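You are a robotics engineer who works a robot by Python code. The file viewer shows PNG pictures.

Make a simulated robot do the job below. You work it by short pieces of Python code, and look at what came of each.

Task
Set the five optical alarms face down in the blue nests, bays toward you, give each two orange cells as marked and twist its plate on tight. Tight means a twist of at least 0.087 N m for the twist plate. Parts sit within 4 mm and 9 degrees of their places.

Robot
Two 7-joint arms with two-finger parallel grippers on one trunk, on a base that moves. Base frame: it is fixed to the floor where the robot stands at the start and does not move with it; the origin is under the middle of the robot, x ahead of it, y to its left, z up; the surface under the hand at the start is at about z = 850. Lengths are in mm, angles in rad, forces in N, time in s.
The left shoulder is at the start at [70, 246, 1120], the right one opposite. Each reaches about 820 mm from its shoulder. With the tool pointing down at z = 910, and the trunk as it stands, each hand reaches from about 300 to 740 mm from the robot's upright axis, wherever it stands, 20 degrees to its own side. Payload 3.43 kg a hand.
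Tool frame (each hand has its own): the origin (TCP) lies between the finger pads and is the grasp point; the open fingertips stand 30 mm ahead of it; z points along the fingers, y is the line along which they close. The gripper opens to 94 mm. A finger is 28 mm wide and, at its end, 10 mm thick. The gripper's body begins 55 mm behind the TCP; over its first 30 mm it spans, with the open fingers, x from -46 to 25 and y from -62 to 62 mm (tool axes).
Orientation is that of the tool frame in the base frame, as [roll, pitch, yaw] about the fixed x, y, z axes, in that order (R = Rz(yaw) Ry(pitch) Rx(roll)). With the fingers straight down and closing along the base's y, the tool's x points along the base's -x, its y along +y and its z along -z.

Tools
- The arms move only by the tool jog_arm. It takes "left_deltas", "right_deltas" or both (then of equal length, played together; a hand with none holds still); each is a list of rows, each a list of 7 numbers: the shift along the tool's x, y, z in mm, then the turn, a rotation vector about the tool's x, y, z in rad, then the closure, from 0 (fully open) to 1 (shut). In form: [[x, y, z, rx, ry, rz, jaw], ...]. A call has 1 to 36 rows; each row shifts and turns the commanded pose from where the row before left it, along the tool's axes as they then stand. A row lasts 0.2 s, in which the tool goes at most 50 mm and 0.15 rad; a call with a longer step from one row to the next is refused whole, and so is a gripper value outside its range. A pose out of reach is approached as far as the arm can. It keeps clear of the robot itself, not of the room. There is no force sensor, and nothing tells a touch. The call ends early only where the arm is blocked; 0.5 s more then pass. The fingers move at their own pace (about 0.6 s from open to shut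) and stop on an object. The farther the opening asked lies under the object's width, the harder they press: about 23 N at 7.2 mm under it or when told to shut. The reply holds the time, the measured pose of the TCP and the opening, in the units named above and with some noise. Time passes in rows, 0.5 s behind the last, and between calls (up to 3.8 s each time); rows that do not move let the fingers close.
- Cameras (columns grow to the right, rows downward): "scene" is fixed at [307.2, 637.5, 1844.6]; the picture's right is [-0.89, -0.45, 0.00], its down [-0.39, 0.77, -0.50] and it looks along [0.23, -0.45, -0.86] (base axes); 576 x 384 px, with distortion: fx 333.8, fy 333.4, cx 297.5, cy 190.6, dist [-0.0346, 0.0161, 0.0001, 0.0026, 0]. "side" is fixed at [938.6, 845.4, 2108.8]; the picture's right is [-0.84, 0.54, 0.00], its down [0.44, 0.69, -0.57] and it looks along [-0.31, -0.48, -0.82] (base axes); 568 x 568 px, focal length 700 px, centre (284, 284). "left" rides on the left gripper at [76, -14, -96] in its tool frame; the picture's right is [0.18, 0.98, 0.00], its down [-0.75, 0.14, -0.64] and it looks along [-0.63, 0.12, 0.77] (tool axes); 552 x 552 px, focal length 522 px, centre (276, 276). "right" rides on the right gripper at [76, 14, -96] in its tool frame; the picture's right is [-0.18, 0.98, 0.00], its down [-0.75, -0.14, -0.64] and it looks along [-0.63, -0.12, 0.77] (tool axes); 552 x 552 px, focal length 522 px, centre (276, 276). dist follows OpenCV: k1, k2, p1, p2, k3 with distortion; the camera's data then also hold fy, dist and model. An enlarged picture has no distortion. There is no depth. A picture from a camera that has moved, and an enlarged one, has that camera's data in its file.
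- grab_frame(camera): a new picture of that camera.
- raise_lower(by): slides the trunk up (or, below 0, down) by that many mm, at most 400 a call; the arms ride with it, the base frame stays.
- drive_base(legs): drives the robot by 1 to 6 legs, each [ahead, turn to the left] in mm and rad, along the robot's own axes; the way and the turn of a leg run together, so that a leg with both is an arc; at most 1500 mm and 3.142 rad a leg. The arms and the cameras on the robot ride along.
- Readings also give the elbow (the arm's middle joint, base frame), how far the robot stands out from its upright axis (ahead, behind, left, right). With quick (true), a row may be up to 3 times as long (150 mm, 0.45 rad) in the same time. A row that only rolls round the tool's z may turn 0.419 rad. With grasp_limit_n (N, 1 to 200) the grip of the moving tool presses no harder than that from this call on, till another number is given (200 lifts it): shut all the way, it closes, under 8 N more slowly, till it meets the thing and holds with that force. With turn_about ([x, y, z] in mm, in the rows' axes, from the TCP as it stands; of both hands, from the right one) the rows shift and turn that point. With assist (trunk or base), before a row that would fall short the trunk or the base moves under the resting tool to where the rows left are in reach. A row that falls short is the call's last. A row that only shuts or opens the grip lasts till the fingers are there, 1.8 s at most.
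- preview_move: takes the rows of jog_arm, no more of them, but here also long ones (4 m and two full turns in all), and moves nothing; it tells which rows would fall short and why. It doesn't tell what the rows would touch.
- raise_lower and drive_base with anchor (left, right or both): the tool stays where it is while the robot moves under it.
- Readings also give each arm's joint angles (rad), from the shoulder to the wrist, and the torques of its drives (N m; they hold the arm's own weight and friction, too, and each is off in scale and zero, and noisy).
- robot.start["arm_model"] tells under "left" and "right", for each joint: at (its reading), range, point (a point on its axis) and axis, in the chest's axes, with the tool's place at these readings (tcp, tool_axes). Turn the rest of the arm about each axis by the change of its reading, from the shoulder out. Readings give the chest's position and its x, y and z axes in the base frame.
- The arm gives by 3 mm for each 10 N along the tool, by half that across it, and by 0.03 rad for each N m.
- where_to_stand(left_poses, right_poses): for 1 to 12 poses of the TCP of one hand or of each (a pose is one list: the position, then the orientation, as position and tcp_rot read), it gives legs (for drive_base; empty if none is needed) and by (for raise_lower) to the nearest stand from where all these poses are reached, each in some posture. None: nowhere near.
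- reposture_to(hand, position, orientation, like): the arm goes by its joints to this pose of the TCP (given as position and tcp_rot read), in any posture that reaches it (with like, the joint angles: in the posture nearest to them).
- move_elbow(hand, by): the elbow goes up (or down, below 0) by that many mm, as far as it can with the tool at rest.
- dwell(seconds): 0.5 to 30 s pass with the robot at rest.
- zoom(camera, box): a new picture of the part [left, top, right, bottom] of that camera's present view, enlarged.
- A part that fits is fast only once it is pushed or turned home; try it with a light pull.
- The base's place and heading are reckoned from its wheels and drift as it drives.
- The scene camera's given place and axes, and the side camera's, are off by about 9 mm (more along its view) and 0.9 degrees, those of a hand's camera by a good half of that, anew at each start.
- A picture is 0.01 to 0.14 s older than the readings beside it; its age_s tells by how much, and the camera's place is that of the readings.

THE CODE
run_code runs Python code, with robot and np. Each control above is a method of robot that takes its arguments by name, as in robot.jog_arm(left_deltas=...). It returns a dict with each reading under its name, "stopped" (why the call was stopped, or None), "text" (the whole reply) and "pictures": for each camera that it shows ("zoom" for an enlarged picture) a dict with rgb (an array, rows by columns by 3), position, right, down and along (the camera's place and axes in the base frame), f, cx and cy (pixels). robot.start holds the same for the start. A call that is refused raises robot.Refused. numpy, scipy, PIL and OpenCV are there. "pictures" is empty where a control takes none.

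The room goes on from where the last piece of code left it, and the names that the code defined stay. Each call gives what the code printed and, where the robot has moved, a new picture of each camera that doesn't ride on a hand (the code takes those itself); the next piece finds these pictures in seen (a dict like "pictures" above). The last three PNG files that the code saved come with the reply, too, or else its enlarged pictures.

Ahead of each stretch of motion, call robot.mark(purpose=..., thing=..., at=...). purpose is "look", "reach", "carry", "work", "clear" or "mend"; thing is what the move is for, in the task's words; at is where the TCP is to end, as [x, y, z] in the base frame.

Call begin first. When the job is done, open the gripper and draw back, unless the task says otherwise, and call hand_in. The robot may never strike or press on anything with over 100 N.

Request:
begin()

```text
The code runs in /workdir/runs/start0.
time_s: 0.0
left_position: [446.8, 324.8, 1124.5]
left_tcp_rot: [-3.14, 0.0, -3.14]
left_grip_width: 94.2
left_joint angles: [2.96, -0.222, -0.38, 1.822, 0.714, -1.473, -0.017]
left_joint torques: [9.58, -0.02, -2.36, -7.94, -0.03, -0.13, 0.16]
left_elbow: [145.7, 190.5, 1394.7]
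right_position: [562.1, -123.1, 1115.0]
right_tcp_rot: [3.142, 0.0, -3.141]
right_grip_width: 93.9
right_joint angles: [2.595, -0.063, 0.288, 1.26, 0.377, -1.602, 0.778]
right_joint torques: [15.16, 4.0, 1.7, -7.74, -0.06, 0.14, 0.05]
right_elbow: [244.1, -219.6, 1352.9]
trunk travel left (down, up): [-700.0, 140.0]
robot x, y, heading: [2.0, 3.4, -0.001]
stands out: [623.0, 272.0, 387.0, 309.0]
chest position: [1.2, -0.2, 1119.1]
chest axes: [[1.0, 0.0, -0.0001], [0.0, 1.0, 0.0], [0.0001, 0.0, 1.0]]
at 0 s; pictures: scene, side
```

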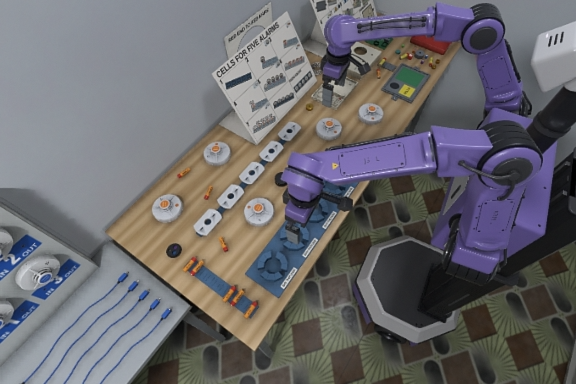

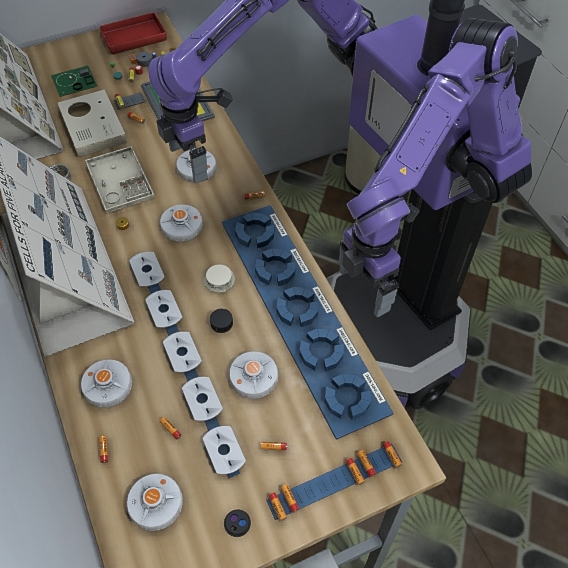

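```python
from PIL import Image
import cv2, json
def save(p,name):
    Image.fromarray(p['rgb'] if isinstance(p,dict) else p).save(name)
print(robot.start.keys())
print(robot.start['arm_model'])
r=robot.zoom(camera='scene',box=[205,0,325,150]); p=r['pictures']['zoom']; print({k:v for k,v in p.items() if k!='rgb'},p['rgb'].shape); save(p,'a.png')
r=robot.zoom(camera='side',box=[200,190,420,450]); save(r['pictures']['zoom'],'b.png')
r=robot.zoom(camera='side',box=[60,330,320,568]); save(r['pictures']['zoom'],'c.png')
```

```text
dict_keys(['stopped', 'text', 'time_s', 'left_position', 'left_tcp_rot', 'left_grip_width', 'left_joint angles', 'left_joint torques', 'left_elbow', 'right_position', 'right_tcp_rot', 'right_grip_width', 'right_joint angles', 'right_joint torques', 'right_elbow', 'trunk travel left (down, up)', 'robot x, y, heading', 'stands out', 'chest position', 'chest axes', 'pictures', 'arm_model'])
{'left': {'at': [2.96008, -0.22183, -0.38048, 1.82195, 0.71332, -1.47358, -0.01693], 'range': [[-1.15192, 2.96706], [-0.40143, 2.56563], [-2.56563, 2.56563], [0.03491, 2.51327], [-2.86234, 2.86234], [-2.86234, 2.86234], [-3.00197, 3.00197]], 'point': [[69.8, 177.0, 0.1], [69.8, 246.2, 0.1], [85.1, 227.1, 83.4], [148.3, 193.3, 275.3], [251.7, 233.0, 267.7], [446.2, 325.2, 194.3], [446.3, 325.2, 139.3]], 'axis': [[0.0, -1.0, 0.0], [-0.9836, 0.0, 0.1804], [-0.176, 0.2201, -0.9595], [-0.3284, 0.9057, 0.268], [-0.8552, -0.4055, 0.3228], [0.0145, -0.8658, 0.5003], [-0.0002, 0.0001, 1.0]], 'slides': [False, False, False, False, False, False, False], 'tcp': [446.3, 325.2, 4.3], 'tool_axes': [[-1.0, 0.0001, -0.0002], [0.0001, 1.0, -0.0001], [0.0002, -0.0001, -1.0]]}, 'right': {'at': [2.59565, -0.06301, 0.2885, 1.25926, 0.37734, -1.60169, 0.77824], 'range': [[-1.15192, 2.96706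], [-0.40143, 2.56563], [-2.56563, 2.56563], [0.03491, 2.51327], [-2.86234, 2.86234], [-2.86234, 2.86234], [-3.00197, 3.00197]], 'point': [[69.8, -177.1, 0.1], [69.8, -246.3, 0.1], [114.8, -240.9, 74.2], [243.9, -219.7, 231.8], [350.6, -189.5, 236.3], [562.1, -123.6, 184.7], [562.2, -123.6, 129.7]], 'axis': [[0.0, -1.0, 0.0], [0.8547, 0.0, -0.5191], [0.518, 0.0629, 0.853], [-0.2745, 0.9568, 0.0962], [0.9299, 0.2896, -0.2268], [0.608, -0.6167, -0.5001], [0.0003, 0.0001, -1.0]], 'slides': [False, False, False, False, False, False, False], 'tcp': [562.2, -123.6, -5.3], 'tool_axes': [[-1.0, 0.0, -0.0003], [0.0, 1.0, 0.0001], [0.0003, 0.0001, -1.0]]}}
{'position': array([ 307.2,  637.5, 1844.6]), 'right': array([-0.8939, -0.4483,  0.    ]), 'down': array([-0.3877,  0.773 , -0.5022]), 'along': array([ 0.2251, -0.4489, -0.8648]), 'f': 839.1, 'cx': 371.6, 'cy': 486.1, 'age_s': 0.021} (384, 576, 3)
at 0 s; pictures: a.png, b.png, c.png
```

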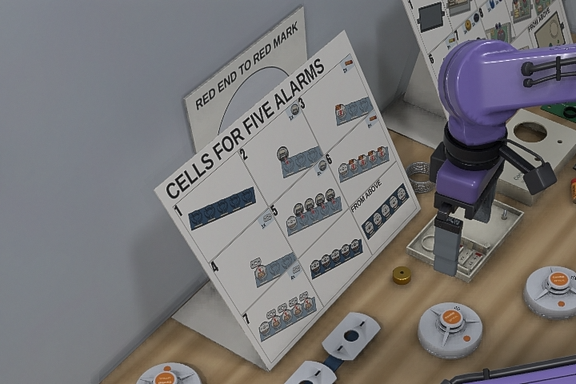

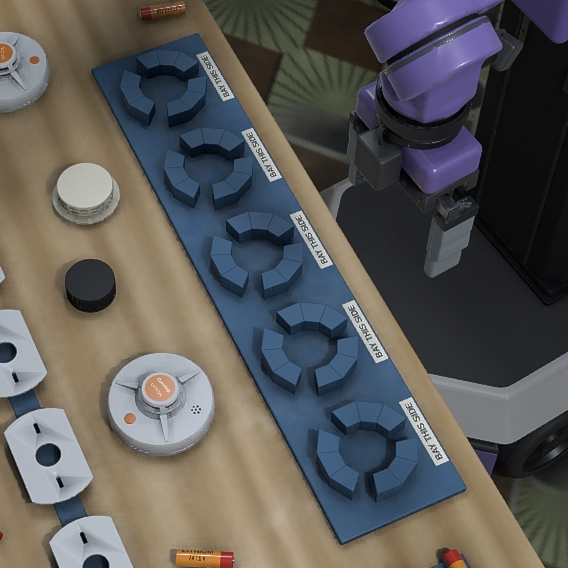

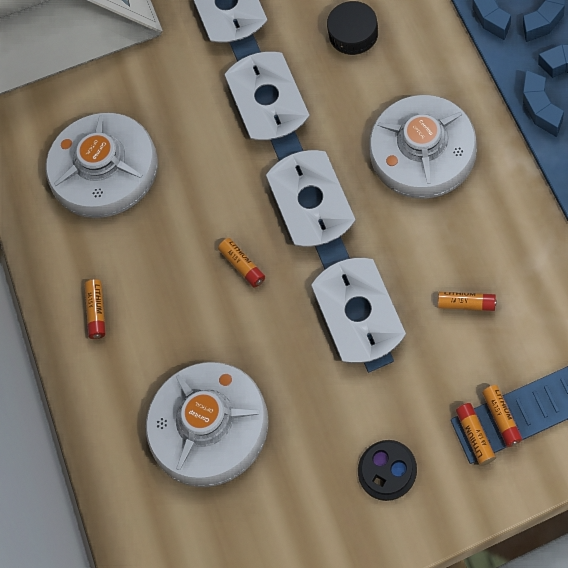

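```python
def zoom(cam,box,name=None):
    p=robot.zoom(camera=cam,box=box)['pictures']['zoom']
    if name: save(p,name)
    return p
za=zoom('scene',[215,40,290,90],'a.png')
zb=zoom('scene',[250,35,325,85],'b.png')
zc=zoom('scene',[225,85,300,135],'c.png')
print(za['f'],za['rgb'].shape)
```

```text
2503.5 (384, 576, 3)
at 0 s; pictures: a.png, b.png, c.png
```

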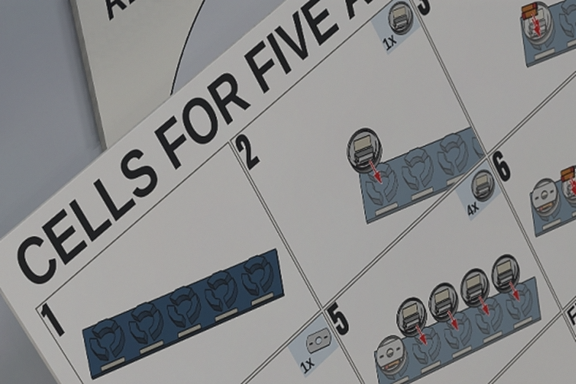

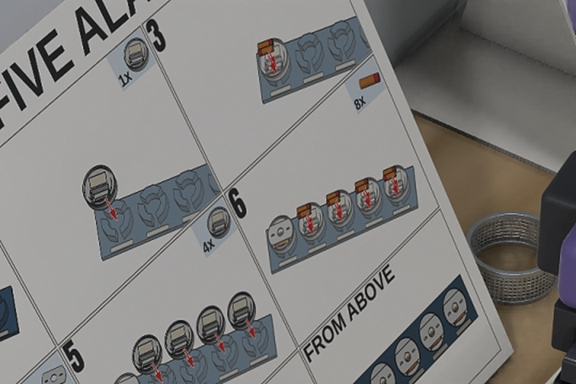

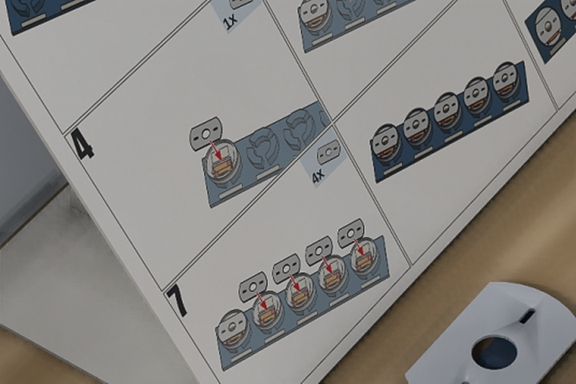

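```python
def grab(cam,name=None):
    p=robot.grab_frame(camera=cam)['pictures'][cam]
    if name: save(p,name)
    return p
gl=grab('left','a.png'); gr=grab('right','b.png')
print({k:v for k,v in gl.items() if k!='rgb'})
print({k:v for k,v in gr.items() if k!='rgb'})
zc=zoom('scene',[215,0,285,50],'c.png')
```

```text
{'position': array([ 371.9,  310.9, 1221.1]), 'right': array([-1.852e-01,  9.827e-01,  2.000e-04]), 'down': array([0.754 , 0.1418, 0.6413]), 'along': array([ 0.6302,  0.1189, -0.7672]), 'f': 522.1, 'cx': 276.0, 'cy': 276.0, 'age_s': 0.034}
{'position': array([ 486.6, -108.1, 1209.7]), 'right': array([1.844e-01, 9.828e-01, 2.000e-04]), 'down': array([ 0.7531, -0.1415,  0.6425]), 'along': array([ 0.6315, -0.1183, -0.7663]), 'f': 522.1, 'cx': 276.0, 'cy': 276.0, 'age_s': 0.033}
at 0 s; pictures: a.png, b.png, c.png
```

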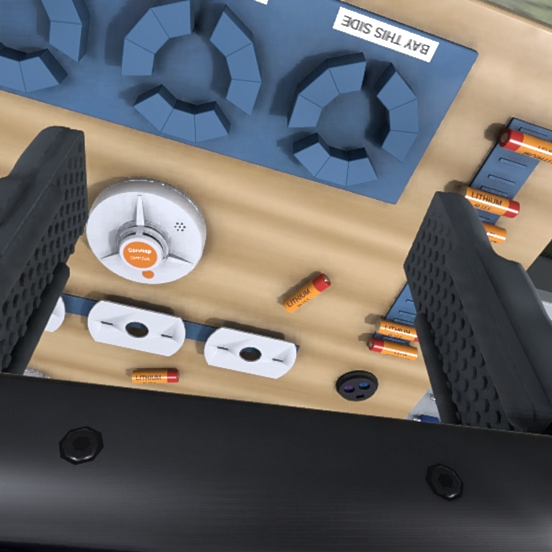

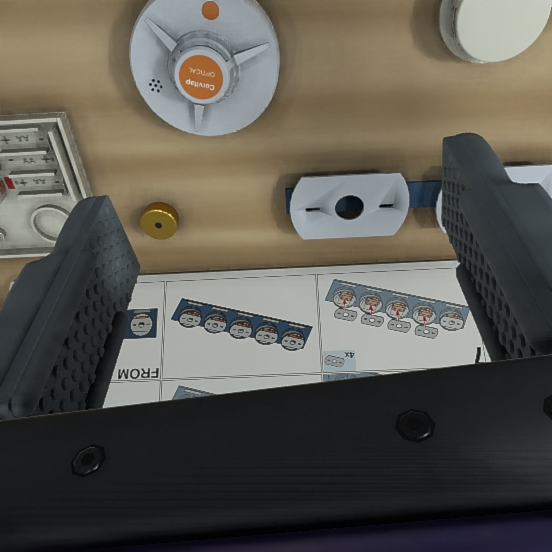

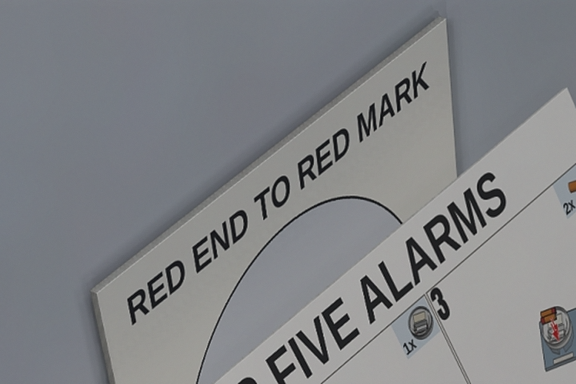

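```python
def rot180(p,name): Image.fromarray(p['rgb'][::-1,::-1]).save(name)
z=zoom('right',[165,240,325,400]); rot180(z,'a.png')
z=zoom('right',[320,240,480,400]); rot180(z,'b.png')
z=zoom('right',[100,280,190,370]); rot180(z,'c.png')
```

```text
at 0 s; pictures: a.png, b.png, c.png
```

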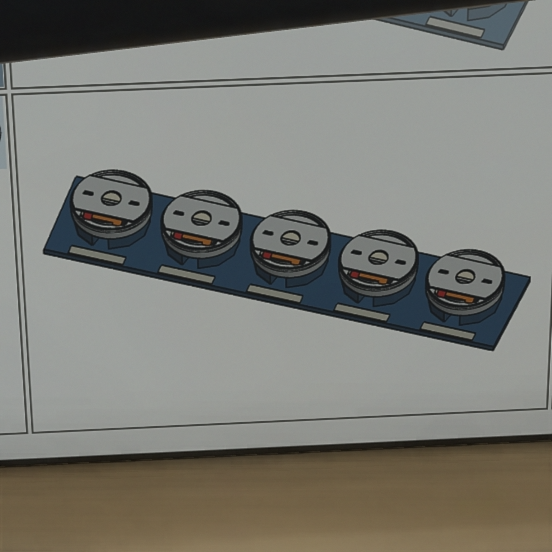

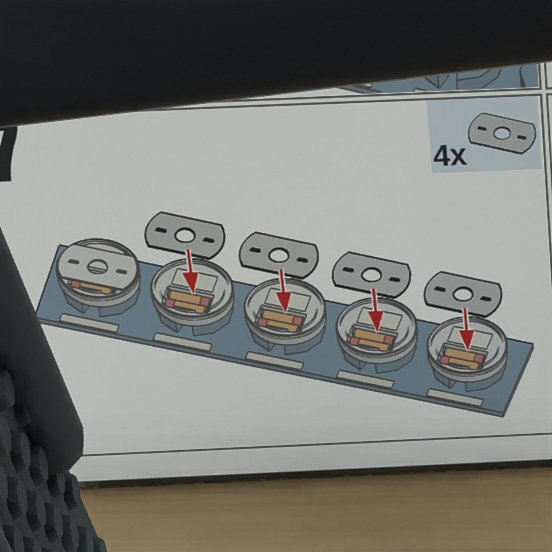

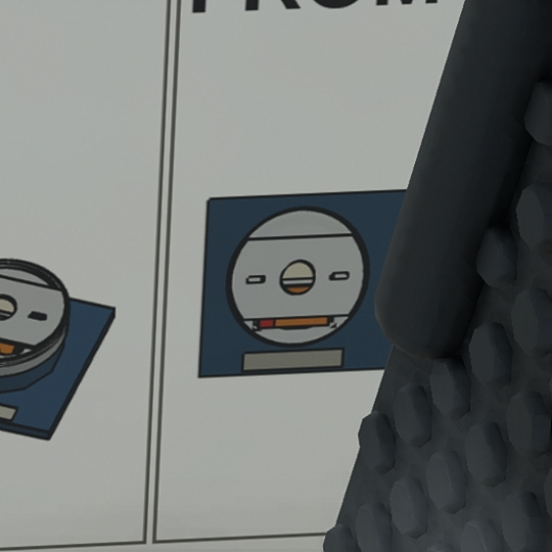

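```python
z=zoom('right',[345,270,425,350]); rot180(z,'a.png')
z=zoom('side',[40,0,290,250],'b.png')
z=zoom('scene',[300,10,480,130],'c.png')
```

```text
at 0 s; pictures: a.png, b.png, c.png
```

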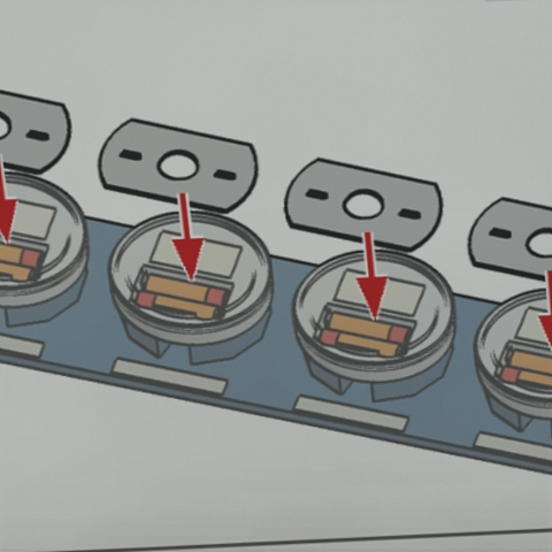

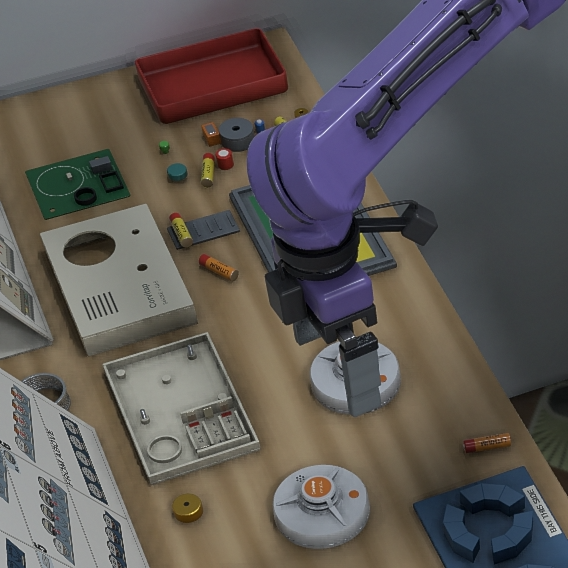

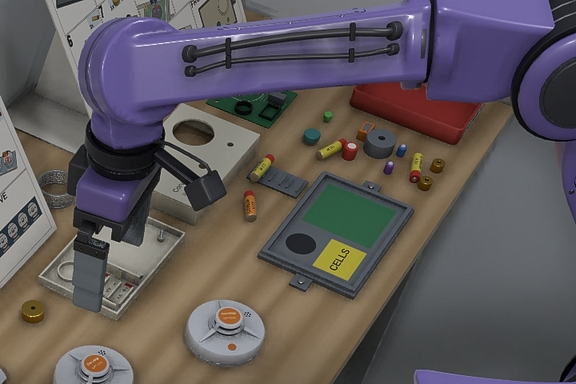

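```python
from scipy.spatial.transform import Rotation as Rot
def camR(p): return np.array([p['right'],p['down'],p['along']],float)
def proj(p,X):
    X=np.asarray(X,float); c=(X-p['position'])@camR(p).T
    x=c[...,0]/c[...,2]; y=c[...,1]/c[...,2]
    return np.stack([p['f']*x+p['cx'],p.get('fy',p['f'])*y+p['cy']],-1)
def ray(p,uv):
    uv=np.asarray(uv,float)
    d=np.stack([(uv[...,0]-p['cx'])/p['f'],(uv[...,1]-p['cy'])/p.get('fy',p['f']),np.ones(uv.shape[:-1])],-1)@camR(p)
    return d/np.linalg.norm(d,axis=-1,keepdims=True)
def back(p,uv,z):
    d=ray(p,uv); t=(z-p['position'][2])/d[...,2]
    return p['position']+d*np.asarray(t)[...,None]
def ortho(ps,x0,x1,y0,y1,z,s=1.0):
    # image: up=+x, left=+y
    xs=np.arange(x1,x0,-1/s); ys=np.arange(y1,y0,-1/s)
    X=np.stack(list(np.meshgrid(xs,ys,indexing='ij'))+[np.full((len(xs),len(ys)),z)],-1)
    out=np.zeros(X.shape[:2]+(3,),np.uint8)
    for p in (ps if isinstance(ps,list) else [ps]):
        uv=proj(p,X).astype(np.float32)
        h,w=p['rgb'].shape[:2]
        m=(uv[...,0]>=0)&(uv[...,0]<w-1)&(uv[...,1]>=0)&(uv[...,1]<h-1)
        im=cv2.remap(np.ascontiguousarray(p['rgb']),uv[...,0]-0.5,uv[...,1]-0.5,cv2.INTER_CUBIC)
        out[m]=im[m]
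    return out
def gridon(im,x1,y1,s,step=50):
    im=im.copy(); h,w=im.shape[:2]
    for x in np.arange(np.floor(x1/step)*step,x1-h/s,-step):
        r=int(round((x1-x)*s)); cv2.line(im,(0,r),(8,r),(255,255,0),1); cv2.putText(im,str(int(x)),(10,r+4),0,0.35,(255,255,0),1)
        for y in np.arange(np.floor(y1/step)*step,y1-w/s,-step):
            c=int(round((y1-y)*s)); cv2.drawMarker(im,(c,r),(0,255,255),0,5,1)
    for y in np.arange(np.floor(y1/step)*step,y1-w/s,-step):
        c=int(round((y1-y)*s)); cv2.putText(im,str(int(y)),(c-10,12),0,0.35,(255,255,0),1)
    return im
side0=[zoom('side',[l,t,l+142,t+142]) for l in range(0,427,106) for t in range(0,427,106)]
scene0=[zoom('scene',[l,t,l+120,t+80]) for l in range(100,440,100) for t in range(0,305,60)]
save(gridon(ortho(side0,250,950,-750,750,850,1.0),950,750,1.0),'a.png')
save(gridon(ortho(scene0,250,950,-750,750,850,1.0),950,750,1.0),'b.png')
```

```text
at 0 s; pictures: a.png, b.png
```

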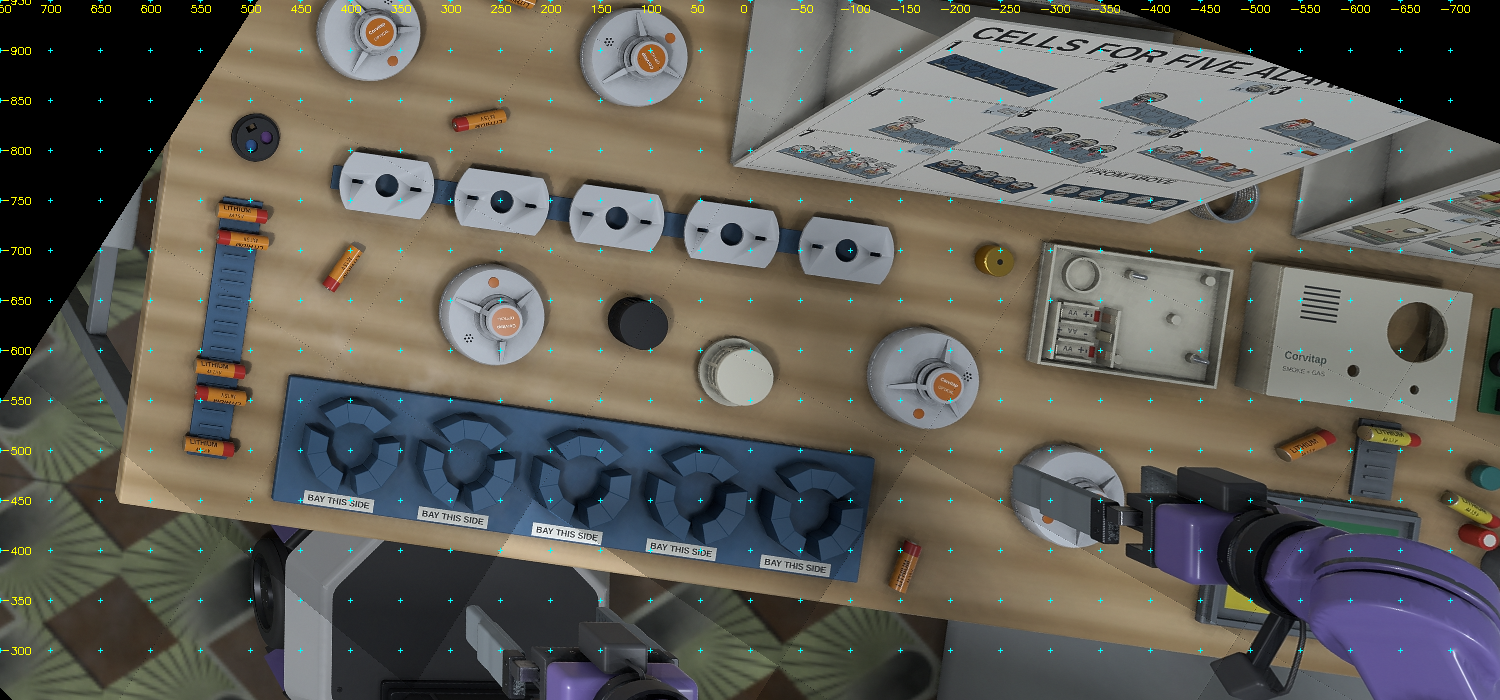

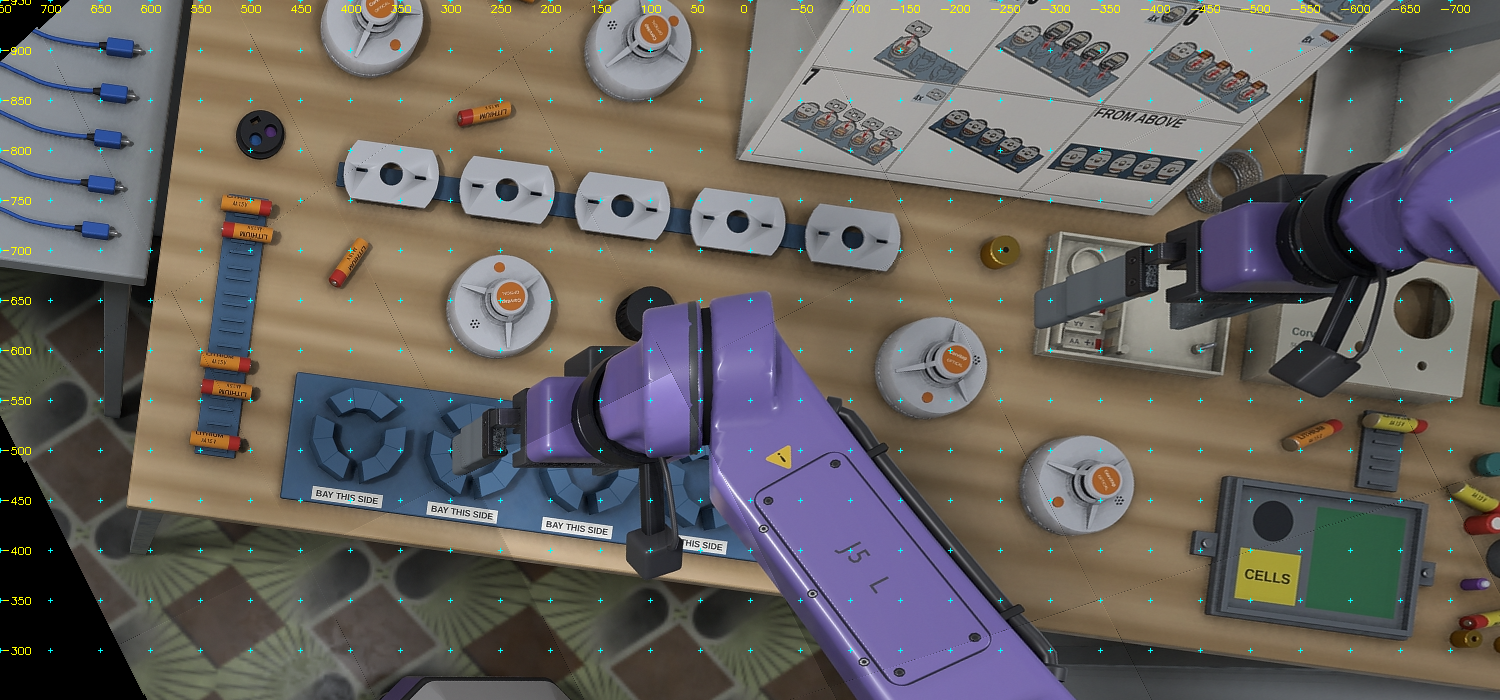

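```python
zl_al=zoom('left',[80,165,215,300],'a.png')
zl_n=zoom('left',[280,45,430,195],'b.png')
zl_p=zoom('left',[195,300,305,410],'c.png')
```

```text
at 0 s; pictures: a.png, b.png, c.png
```

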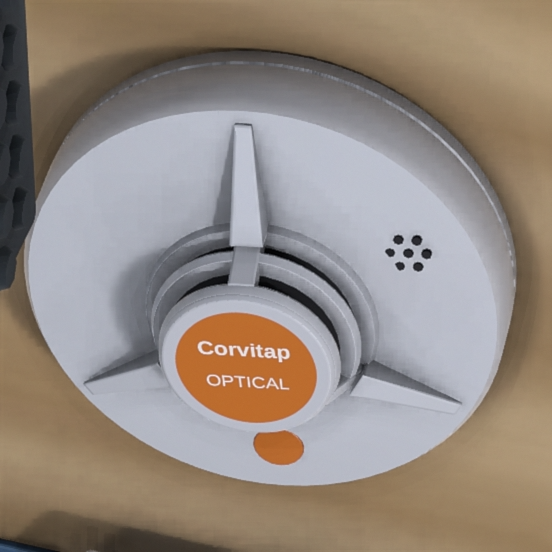

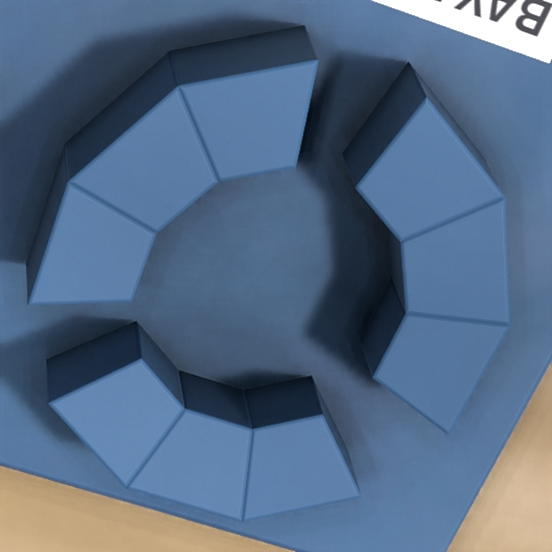

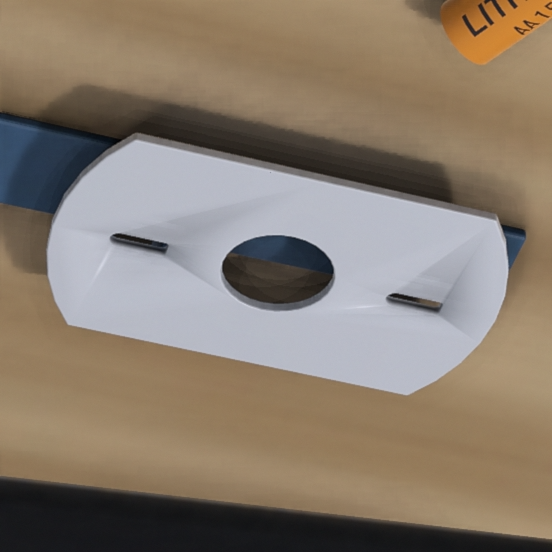

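```python
zr_al=zoom('right',[120,0,290,170],'a.png')
zr_p=zoom('right',[280,140,420,280],'b.png')
zs=zoom('side',[135,175,230,270],'c.png')
```

```text
at 0 s; pictures: a.png, b.png, c.png
```

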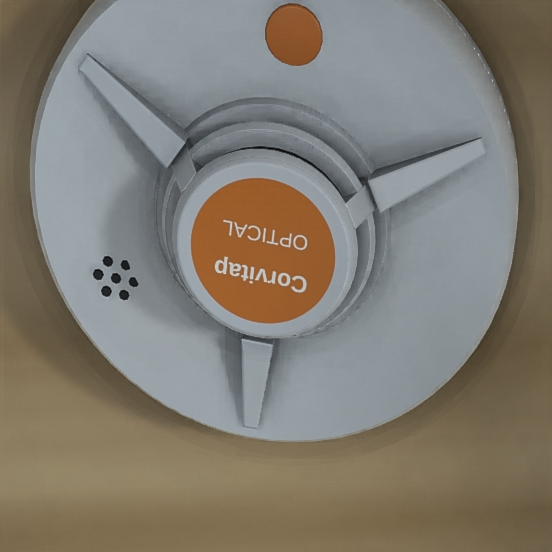

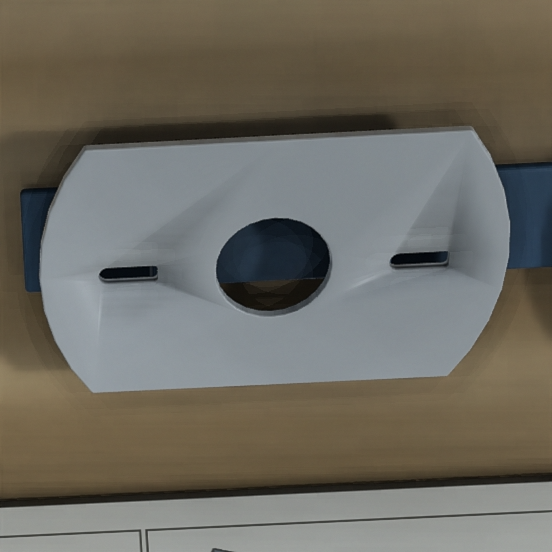

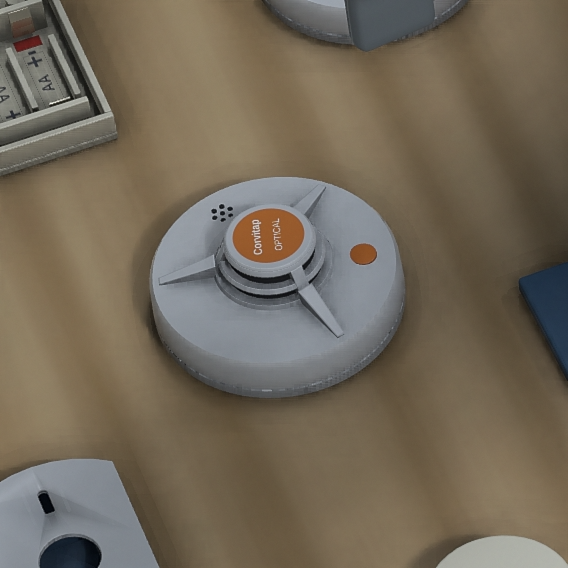

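```python
def Rrpy(e): return Rot.from_euler('xyz',e).as_matrix()
def pose(r,h): return np.array(r[h+'_position'],float),Rrpy(r[h+'_tcp_rot'])
S0=robot.start
def drawpts(p,X,col=(255,0,0),im=None,sz=7):
    im=np.ascontiguousarray(p['rgb']).copy() if im is None else im
    for u in proj(p,np.array(X,float).reshape(-1,3)):
        if np.all(np.abs(u)<1e4): cv2.drawMarker(im,(int(round(u[0]-.5)),int(round(u[1]-.5))),col,0,sz,1)
    return im
out=[]
for h,boxes in (('left',[[0,100,180,280],[372,170,552,350]]),('right',[[0,170,180,350],[372,110,552,290]])):
    P,R=pose(S0,h)
    pts=[P+R@np.array([x,y,z]) for x in(-14,14) for y in(-57,-47,47,57) for z in (30,)]+[P+R@np.array([x,y,z]) for x in(-14,14) for y in(-47,47) for z in (20,10,0,-10)]
    row=[]
    for b in boxes:
        z=zoom(h,b); row.append(drawpts(z,pts))
    out.append(np.hstack(row))
save(out[0],'a.png');save(out[1],'b.png')
```

```text
at 0 s; pictures: a.png, b.png
```

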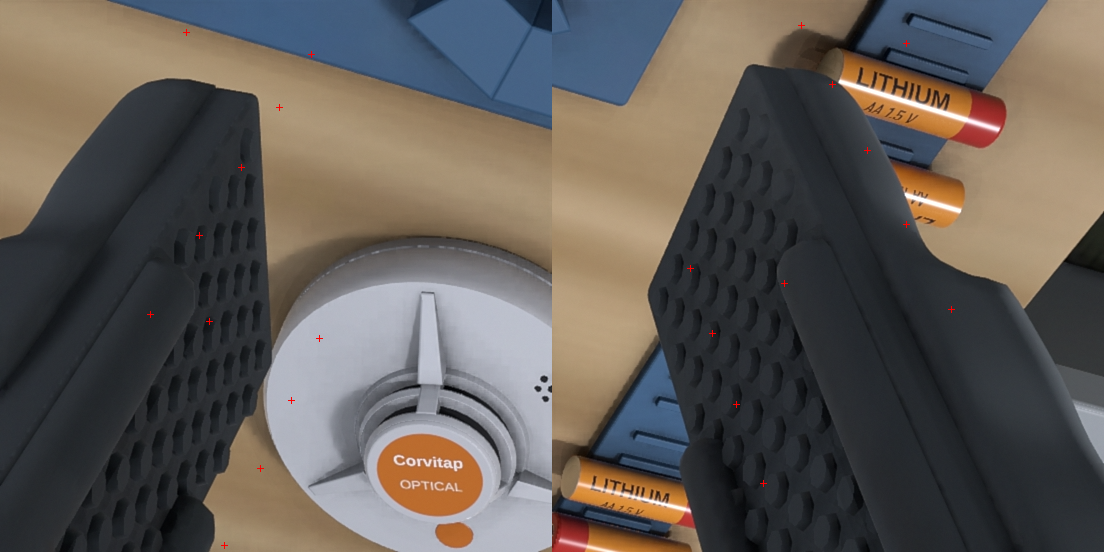

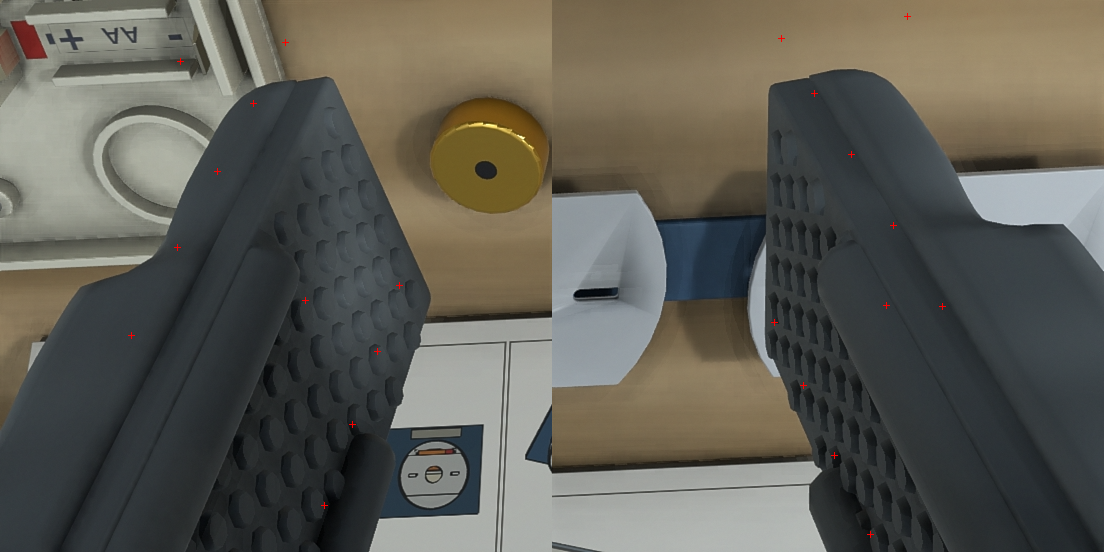

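```python
r=robot.grab_frame(camera='left'); print(r.keys()); print(r['text'])
for h in ('left','right'):
    ps=[grab(h) for i in range(12)]
    print(np.mean([p['position'] for p in ps],0),np.std([p['position'] for p in ps],0))
    print(np.mean([camR(p) for p in ps],0),np.std([camR(p) for p in ps],0))
r=robot.preview_move(left_deltas=[[0,0,10,0,0,0,0]]); print(r)
```

```text
dict_keys(['stopped', 'text', 'taken', 'pictures'])
taken
[ 371.9  310.9 1221.1] [5.68434189e-14 5.68434189e-14 2.27373675e-13]
[[-1.852e-01  9.827e-01  2.000e-04]
 [ 7.540e-01  1.418e-01  6.413e-01]
 [ 6.302e-01  1.189e-01 -7.672e-01]] [[0.00000000e+00 1.11022302e-16 5.42101086e-20]
 [1.11022302e-16 2.77555756e-17 1.11022302e-16]
 [1.11022302e-16 0.00000000e+00 0.00000000e+00]]
[ 486.6 -108.1 1209.7] [5.68434189e-14 1.42108547e-14 2.27373675e-13]
[[ 1.844e-01  9.828e-01  2.000e-04]
 [ 7.531e-01 -1.415e-01  6.425e-01]
 [ 6.315e-01 -1.183e-01 -7.663e-01]] [[2.77555756e-17 2.22044605e-16 5.42101086e-20]
 [0.00000000e+00 0.00000000e+00 0.00000000e+00]
 [0.00000000e+00 1.38777878e-17 1.11022302e-16]]
{'stopped': None, 'text': 'every row is in reach', 'every row is in reach': '', 'pictures': {}}
at 0 s; pictures: scene, side
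```

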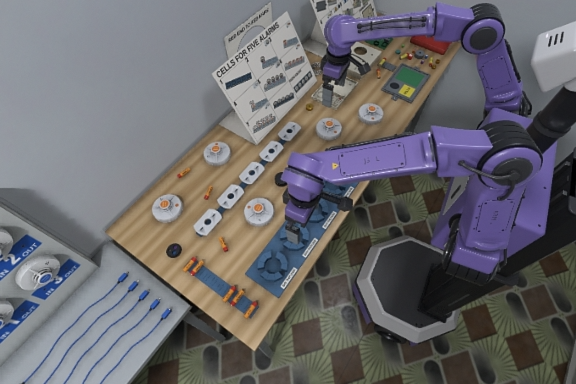

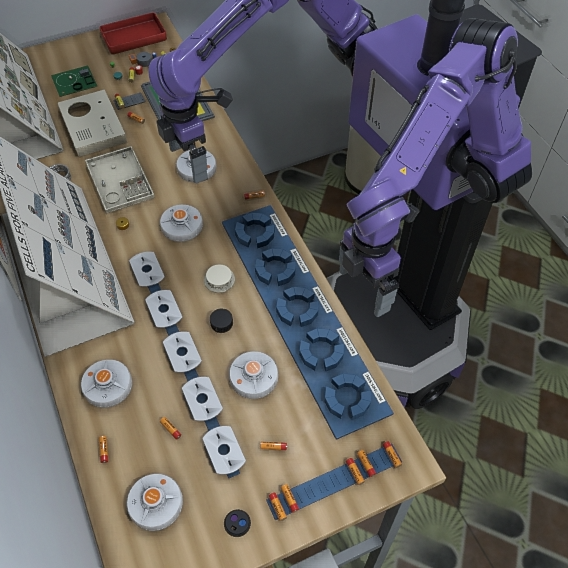

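```python
def ticks(im,step=50):
    im=np.ascontiguousarray(im).copy(); h,w=im.shape[:2]
    for v in range(0,w,step):
        cv2.putText(im,str(v),(v+2,10),0,0.33,(255,255,0),1)
        for u in range(0,h,step): cv2.drawMarker(im,(v,u),(0,255,255),0,3,1)
    for u in range(step,h,step): cv2.putText(im,str(u),(2,u+4),0,0.33,(255,255,0),1)
    return im
def gam(im,g=0.55): return (255*(im/255.)**g).astype(np.uint8)
FZ={}
for h,boxes in (('left',[[20,115,140,235],[375,175,495,295]]),('right',[[50,180,170,300],[400,120,520,240]])):
    FZ[h]=[zoom(h,b) for b in boxes]
save(ticks(gam(np.hstack([z['rgb'] for z in FZ['left']]))),'a.png')
save(ticks(gam(np.hstack([z['rgb'] for z in FZ['right']]))),'b.png')
for h in FZ:
    for z in FZ[h]: print(z['f'],z['cx'],z['cy'],z['position'],z['along'])
```

```text
2401.7 1177.6 740.6 [ 371.9  310.9 1221.1] [ 0.6302  0.1189 -0.7672]
2401.7 -455.4 464.6 [ 371.9  310.9 1221.1] [ 0.6302  0.1189 -0.7672]
2401.7 1039.6 441.6 [ 486.6 -108.1 1209.7] [ 0.6315 -0.1183 -0.7663]
2401.7 -570.4 717.6 [ 486.6 -108.1 1209.7] [ 0.6315 -0.1183 -0.7663]
at 0 s; pictures: a.png, b.png
```

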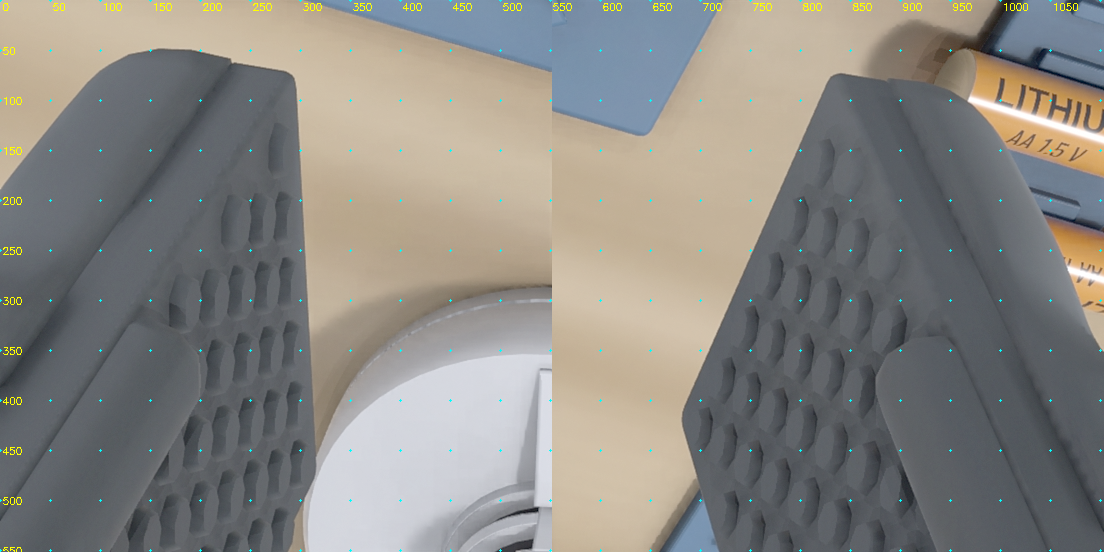

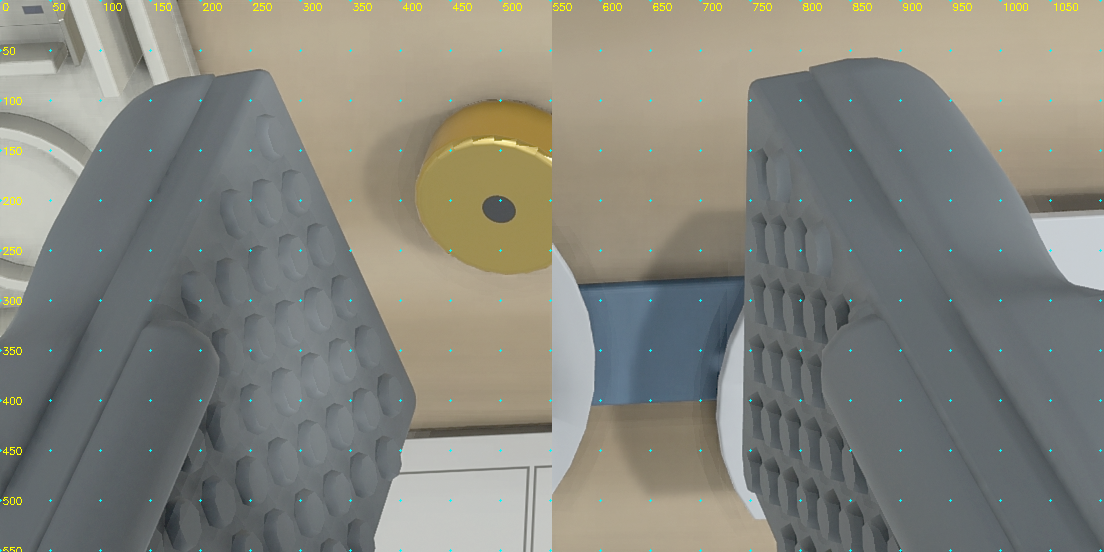

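```python
from scipy.optimize import least_squares
CORR={c:np.zeros(6) for c in ('scene','side','left','right')}
def applyc(p,c,extra=None):
    R=camR(p); U,_,Vt=np.linalg.svd(R); R=U@Vt
    q=dict(p); pos=np.array(p['position'],float)
    if extra is not None: c=c+extra
    q['position']=pos+c[3:]@R
    R2=Rot.from_rotvec(c[:3]).as_matrix().T@R
    q['right'],q['down'],q['along']=R2
    return q
def C(p): return applyc(p,CORR[p['cam']],p.get('extra'))
_z=zoom; _g=grab
def zoom(cam,box,name=None):
    p=dict(robot.zoom(camera=cam,box=[float(b) for b in box])['pictures']['zoom']); p['cam']=cam
    if name: save(p,name)
    return p
def grab(cam,name=None):
    p=dict(robot.grab_frame(camera=cam)['pictures'][cam]); p['cam']=cam
    if name: save(p,name)
    return p
SIZE={'scene':(576,384),'side':(568,568),'left':(552,552),'right':(552,552)}
def zoomat(cam,X,half,name=None,g=None):
    g=g or grab(cam); q=C(g); u=proj(q,X); d=(np.asarray(X)-q['position'])@q['along']
    if cam=='scene':
        n=(u-[q['cx'],q['cy']])/q['f']; r2=n@n; u=n*(1-0.0346*r2+0.0161*r2*r2)*q['f']+[q['cx'],q['cy']]
    hp=half*q['f']/d; W,H=SIZE[cam]
    if d<10 or not(0<u[0]<W and 0<u[1]<H): return None
    hx=min(hp*W/H,W/2); hy=min(hp,H/2)
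    cx=np.clip(u[0],hx,W-hx); cy=np.clip(u[1],hy,H-hy)
    return zoom(cam,[cx-hx,cy-hy,cx+hx,cy+hy],name)
def patch(p,X,half,s=4):
    return ortho(C(p),X[0]-half,X[0]+half,X[1]-half,X[1]+half,X[2],s)
feat0={'lab1':(447,412,856),'lab2':(433,297,856),'lab3':(417,184,856),'lab4':(401,69,856),'lab5':(385,-45,856),
 'pl1':(770,363,864),'pl2':(753,250,864),'pl3':(738,136,864),'pl4':(721,23,864),'pl5':(704,-90,864),
 'capA':(640,260,895),'capB':(578,-160,895),'capC':(470,-320,895),'capD':(897,122,895),'capE':(922,385,895),'gold':(693,-235,862),'blk':(814,497,862)}
G0={c:grab(c) for c in SIZE}
T0={}
for k,X in feat0.items():
    for c in SIZE:
        z=zoomat(c,np.array(X,float),65,g=G0[c])
        if z is not None: T0[k,c]=z
def sheet(keys,T,F,half=55,s=1.5):
    cols=[]
    for k in keys:
        col=[]
        for c in SIZE:
            n=len(np.arange(half,-half,-1/s))
            im=patch(T[k,c],F[k],half,s)[:n,:n] if (k,c) in T else np.zeros((n,n,3),np.uint8)
            im=im.copy(); cv2.drawMarker(im,(n//2,n//2),(255,0,0),0,7,1); cv2.putText(im,k+' '+c,(2,10),0,0.35,(255,255,0),1)
            col.append(im)
        cols.append(np.vstack(col))
    return np.hstack(cols)
ks=list(feat0)
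save(sheet(ks[:9],T0,feat0),'a.png'); save(sheet(ks[9:],T0,feat0),'b.png')
```

```text
at 0 s; pictures: a.png, b.png
```

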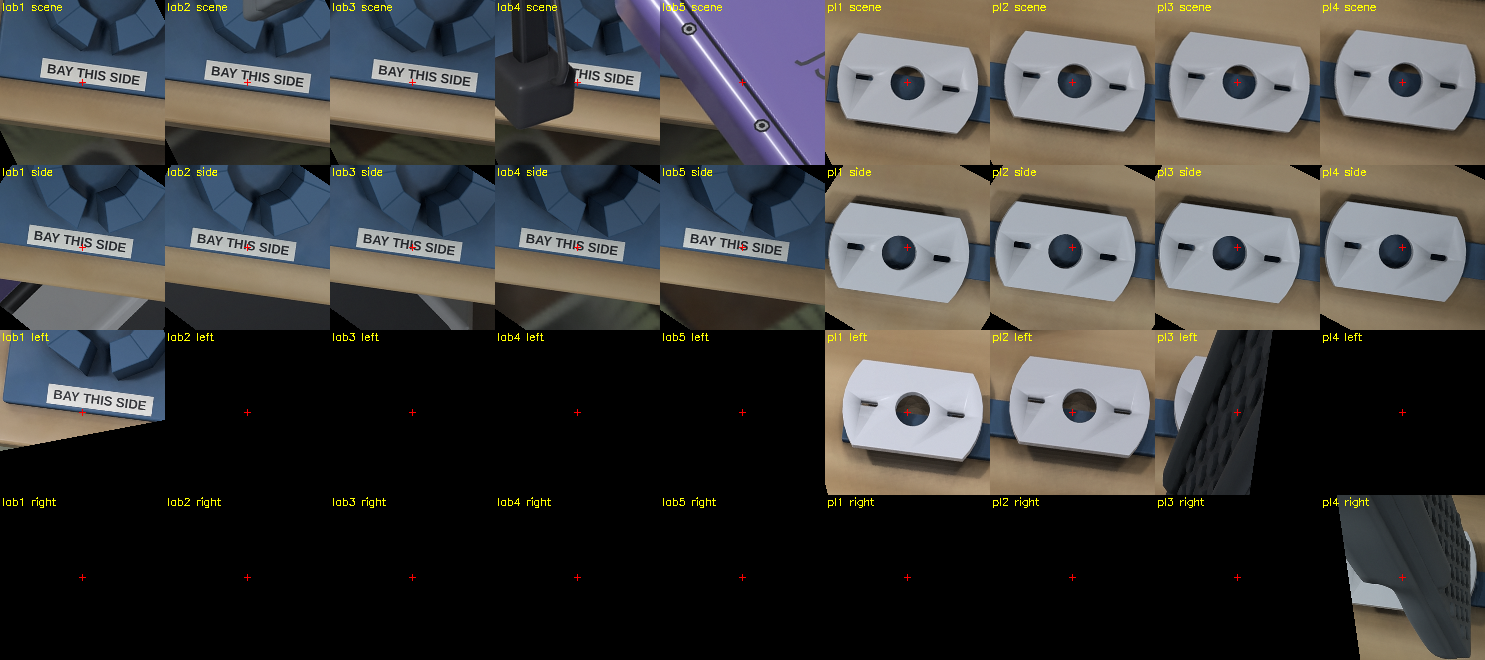

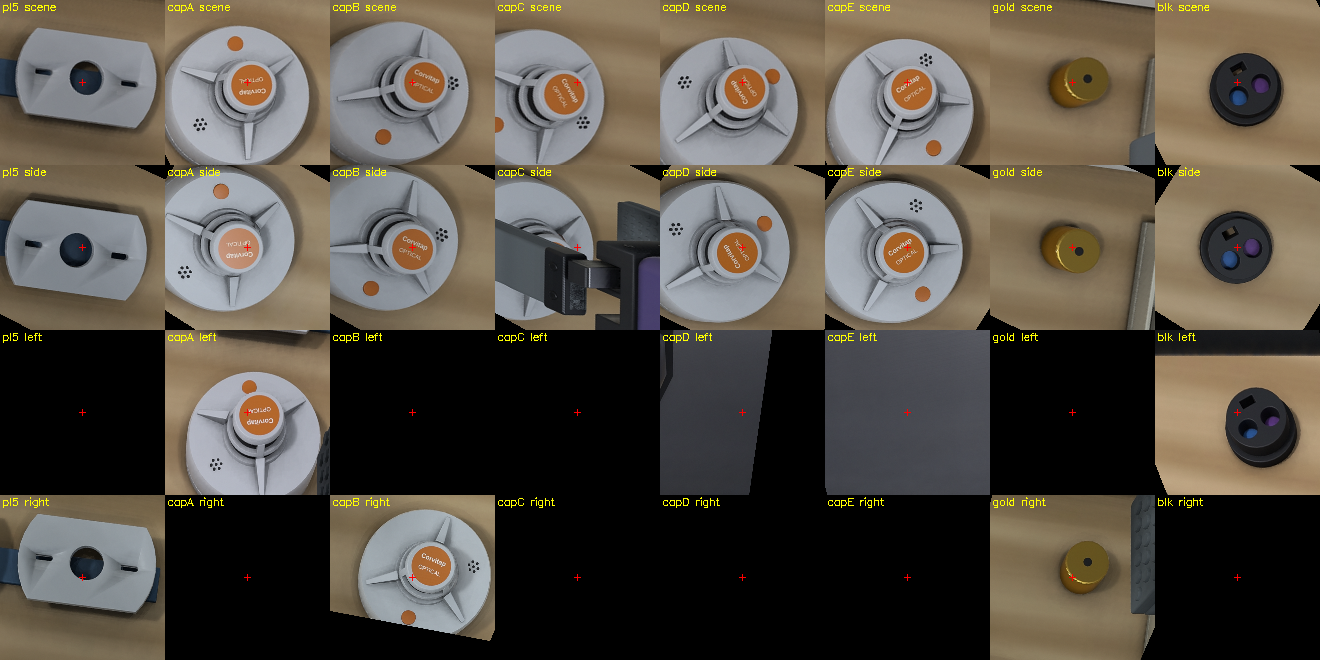

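```python
def fromsheet(k,col,row,z=None,cam='scene'):
    F=np.array(feat0[k],float); X=F+[(82.5-row%165)/1.5,(82.5-col%165)/1.5,0]
    if z is not None:
        q=C(T0[k,cam]); X=back(q,proj(q,X),z)
    return X
def match(pr,Xr,p,half,search=18,s=4,Xc=None):
    Xc=Xr if Xc is None else Xc
    a=patch(pr,Xr,half,s).astype(np.float32); b=patch(p,Xc,half+search,s).astype(np.float32)
    m=cv2.matchTemplate(b,a,cv2.TM_CCOEFF_NORMED); _,v,_,(c,r)=cv2.minMaxLoc(m)
    def sub(a,b,c): return 0.5*(a-c)/(a-2*b+c) if a-2*b+c<0 else 0
    rr=r+(sub(m[r-1,c],m[r,c],m[r+1,c]) if 0<r<m.shape[0]-1 else 0); cc=c+(sub(m[r,c-1],m[r,c],m[r,c+1]) if 0<c<m.shape[1]-1 else 0)
    return np.array(Xc)+[search-rr/s,search-cc/s,0],v
FE={ # name:(tile key, ref cam, X, half, cams)
 'lab1':('lab1','side',fromsheet('lab1',80,242),25,['scene','left']),
 'lab2':('lab2','side',fromsheet('lab2',243,245),25,['scene']),
 'lab3':('lab3','side',fromsheet('lab3',409,245),25,['scene']),
 'lab4':('lab4','side',fromsheet('lab4',595,247),12,['scene']),
 'pl1':('pl1','scene',fromsheet('pl1',908,83),42,['side','left']),
 'pl2':('pl2','scene',fromsheet('pl2',1075,81),42,['side','left']),
 'pl3':('pl3','scene',fromsheet('pl3',1239,82),42,['side']),
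 'pl4':('pl4','scene',fromsheet('pl4',1405,80),42,['side']),
 'pl5':('pl5','scene',fromsheet('pl5',86,78),42,['side','right']),
 'capA':('capA','scene',fromsheet('capA',252,85),14,['side','left']),
 'capB':('capB','scene',fromsheet('capB',424,82),14,['side','right']),
 'capD':('capD','scene',fromsheet('capD',745,89),14,['side']),
 'capE':('capE','scene',fromsheet('capE',911,88),14,['side']),
 'dotA':('capA','scene',fromsheet('capA',235,44,873),7,['side']),
 'dotB':('capB','scene',fromsheet('capB',383,137,873),7,['side','right']),
 'dotE':('capE','scene',fromsheet('capE',933,148,873),7,['side']),
 'sndA':('capA','scene',fromsheet('capA',200,124,873),7,['side','left']),
 'sndB':('capB','side',fromsheet('capB',441,234,873,'side'),6,['right']),
 'sndD':('capD','scene',fromsheet('capD',684,82,873),7,['side']),
 'gold':('gold','scene',fromsheet('gold',1087,79),6,['side','right']),
 'blk':('blk','scene',fromsheet('blk',1247,85),14,['side','left']),
}
OBS=[] # (pointname, tile(no rgb needed), uv, sigma_px)
PTS={}
def addobs(name,p,uv,sig_mm=0.3,X=None):
    q=C(p); X=PTS[name] if X is None else X
    d=(X-q['position'])@q['along']; OBS.append((name,{k:v for k,v in p.items() if k!='rgb'},np.array(uv,float),sig_mm*q['f']/d))
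def run_matches():
    global OBS
    OBS=[o for o in OBS if o[0] not in FE]
    for n,(k,rc,X,half,cams) in FE.items():
        if n in PTS:
            q=C(T0[k,rc]); X=back(q,REFUV[n],PTS[n][2])
        else: REFUV[n]=proj(C(T0[k,rc]),X); PTS[n]=X
        addobs(n,T0[k,rc],REFUV[n]); s=n
        for c in cams:
            Y,v=match(T0[k,rc],X,T0[k,c],half)
            s+=f' | {c} {np.round(Y-X,1)[:2]} {v:.2f}'
            addobs(n,T0[k,c],proj(C(T0[k,c]),Y))
        print(s)
REFUV={}
run_matches()
```

```text
lab1 | scene [ 1.3 -9. ] 0.94 | left [  4.4 -13.2] 0.74
lab2 | scene [ 1.9 -9.6] 0.92
lab3 | scene [  2.5 -10.3] 0.95
lab4 | scene [  3.3 -10.6] 0.94
pl1 | side [-3.3  5.9] 0.87 | left [ 2.4 -3.2] 0.92
pl2 | side [-3.6  6.3] 0.88 | left [ 3.3 -3.2] 0.91
pl3 | side [-4.1  6.7] 0.86
pl4 | side [-4.5  6.4] 0.88
pl5 | side [-5.   6.7] 0.91 | right [ 6.5 -0.1] 0.97
capA | side [1.1 8.6] 0.87 | left [ 0.1 -5.2] 0.94
capB | side [-1.2  8. ] 0.96 | right [ 7.8 -4.5] 0.87
capD | side [0.5 5. ] 0.96
capE | side [1.3 5.3] 0.94
dotA | side [-1.3  7.8] 0.93
dotB | side [-3.4  8.5] 0.98 | right [10.1 -2.6] 0.59
dotE | side [-1.4  5. ] 0.96
sndA | side [-1.2  8.4] 0.95 | left [ 2.2 -4.5] 0.96
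sndB | right [12.2 -9.1] 0.89
sndD | side [-2.1  4.5] 0.94
gold | side [-5.1  5.7] 0.99 | right [ 7.8 -0. ] 0.97
blk | side [2.9 6.2] 0.72 | left [-4.3 -8. ] 0.65
at 0 s; pictures: none, as the robot has not moved
```

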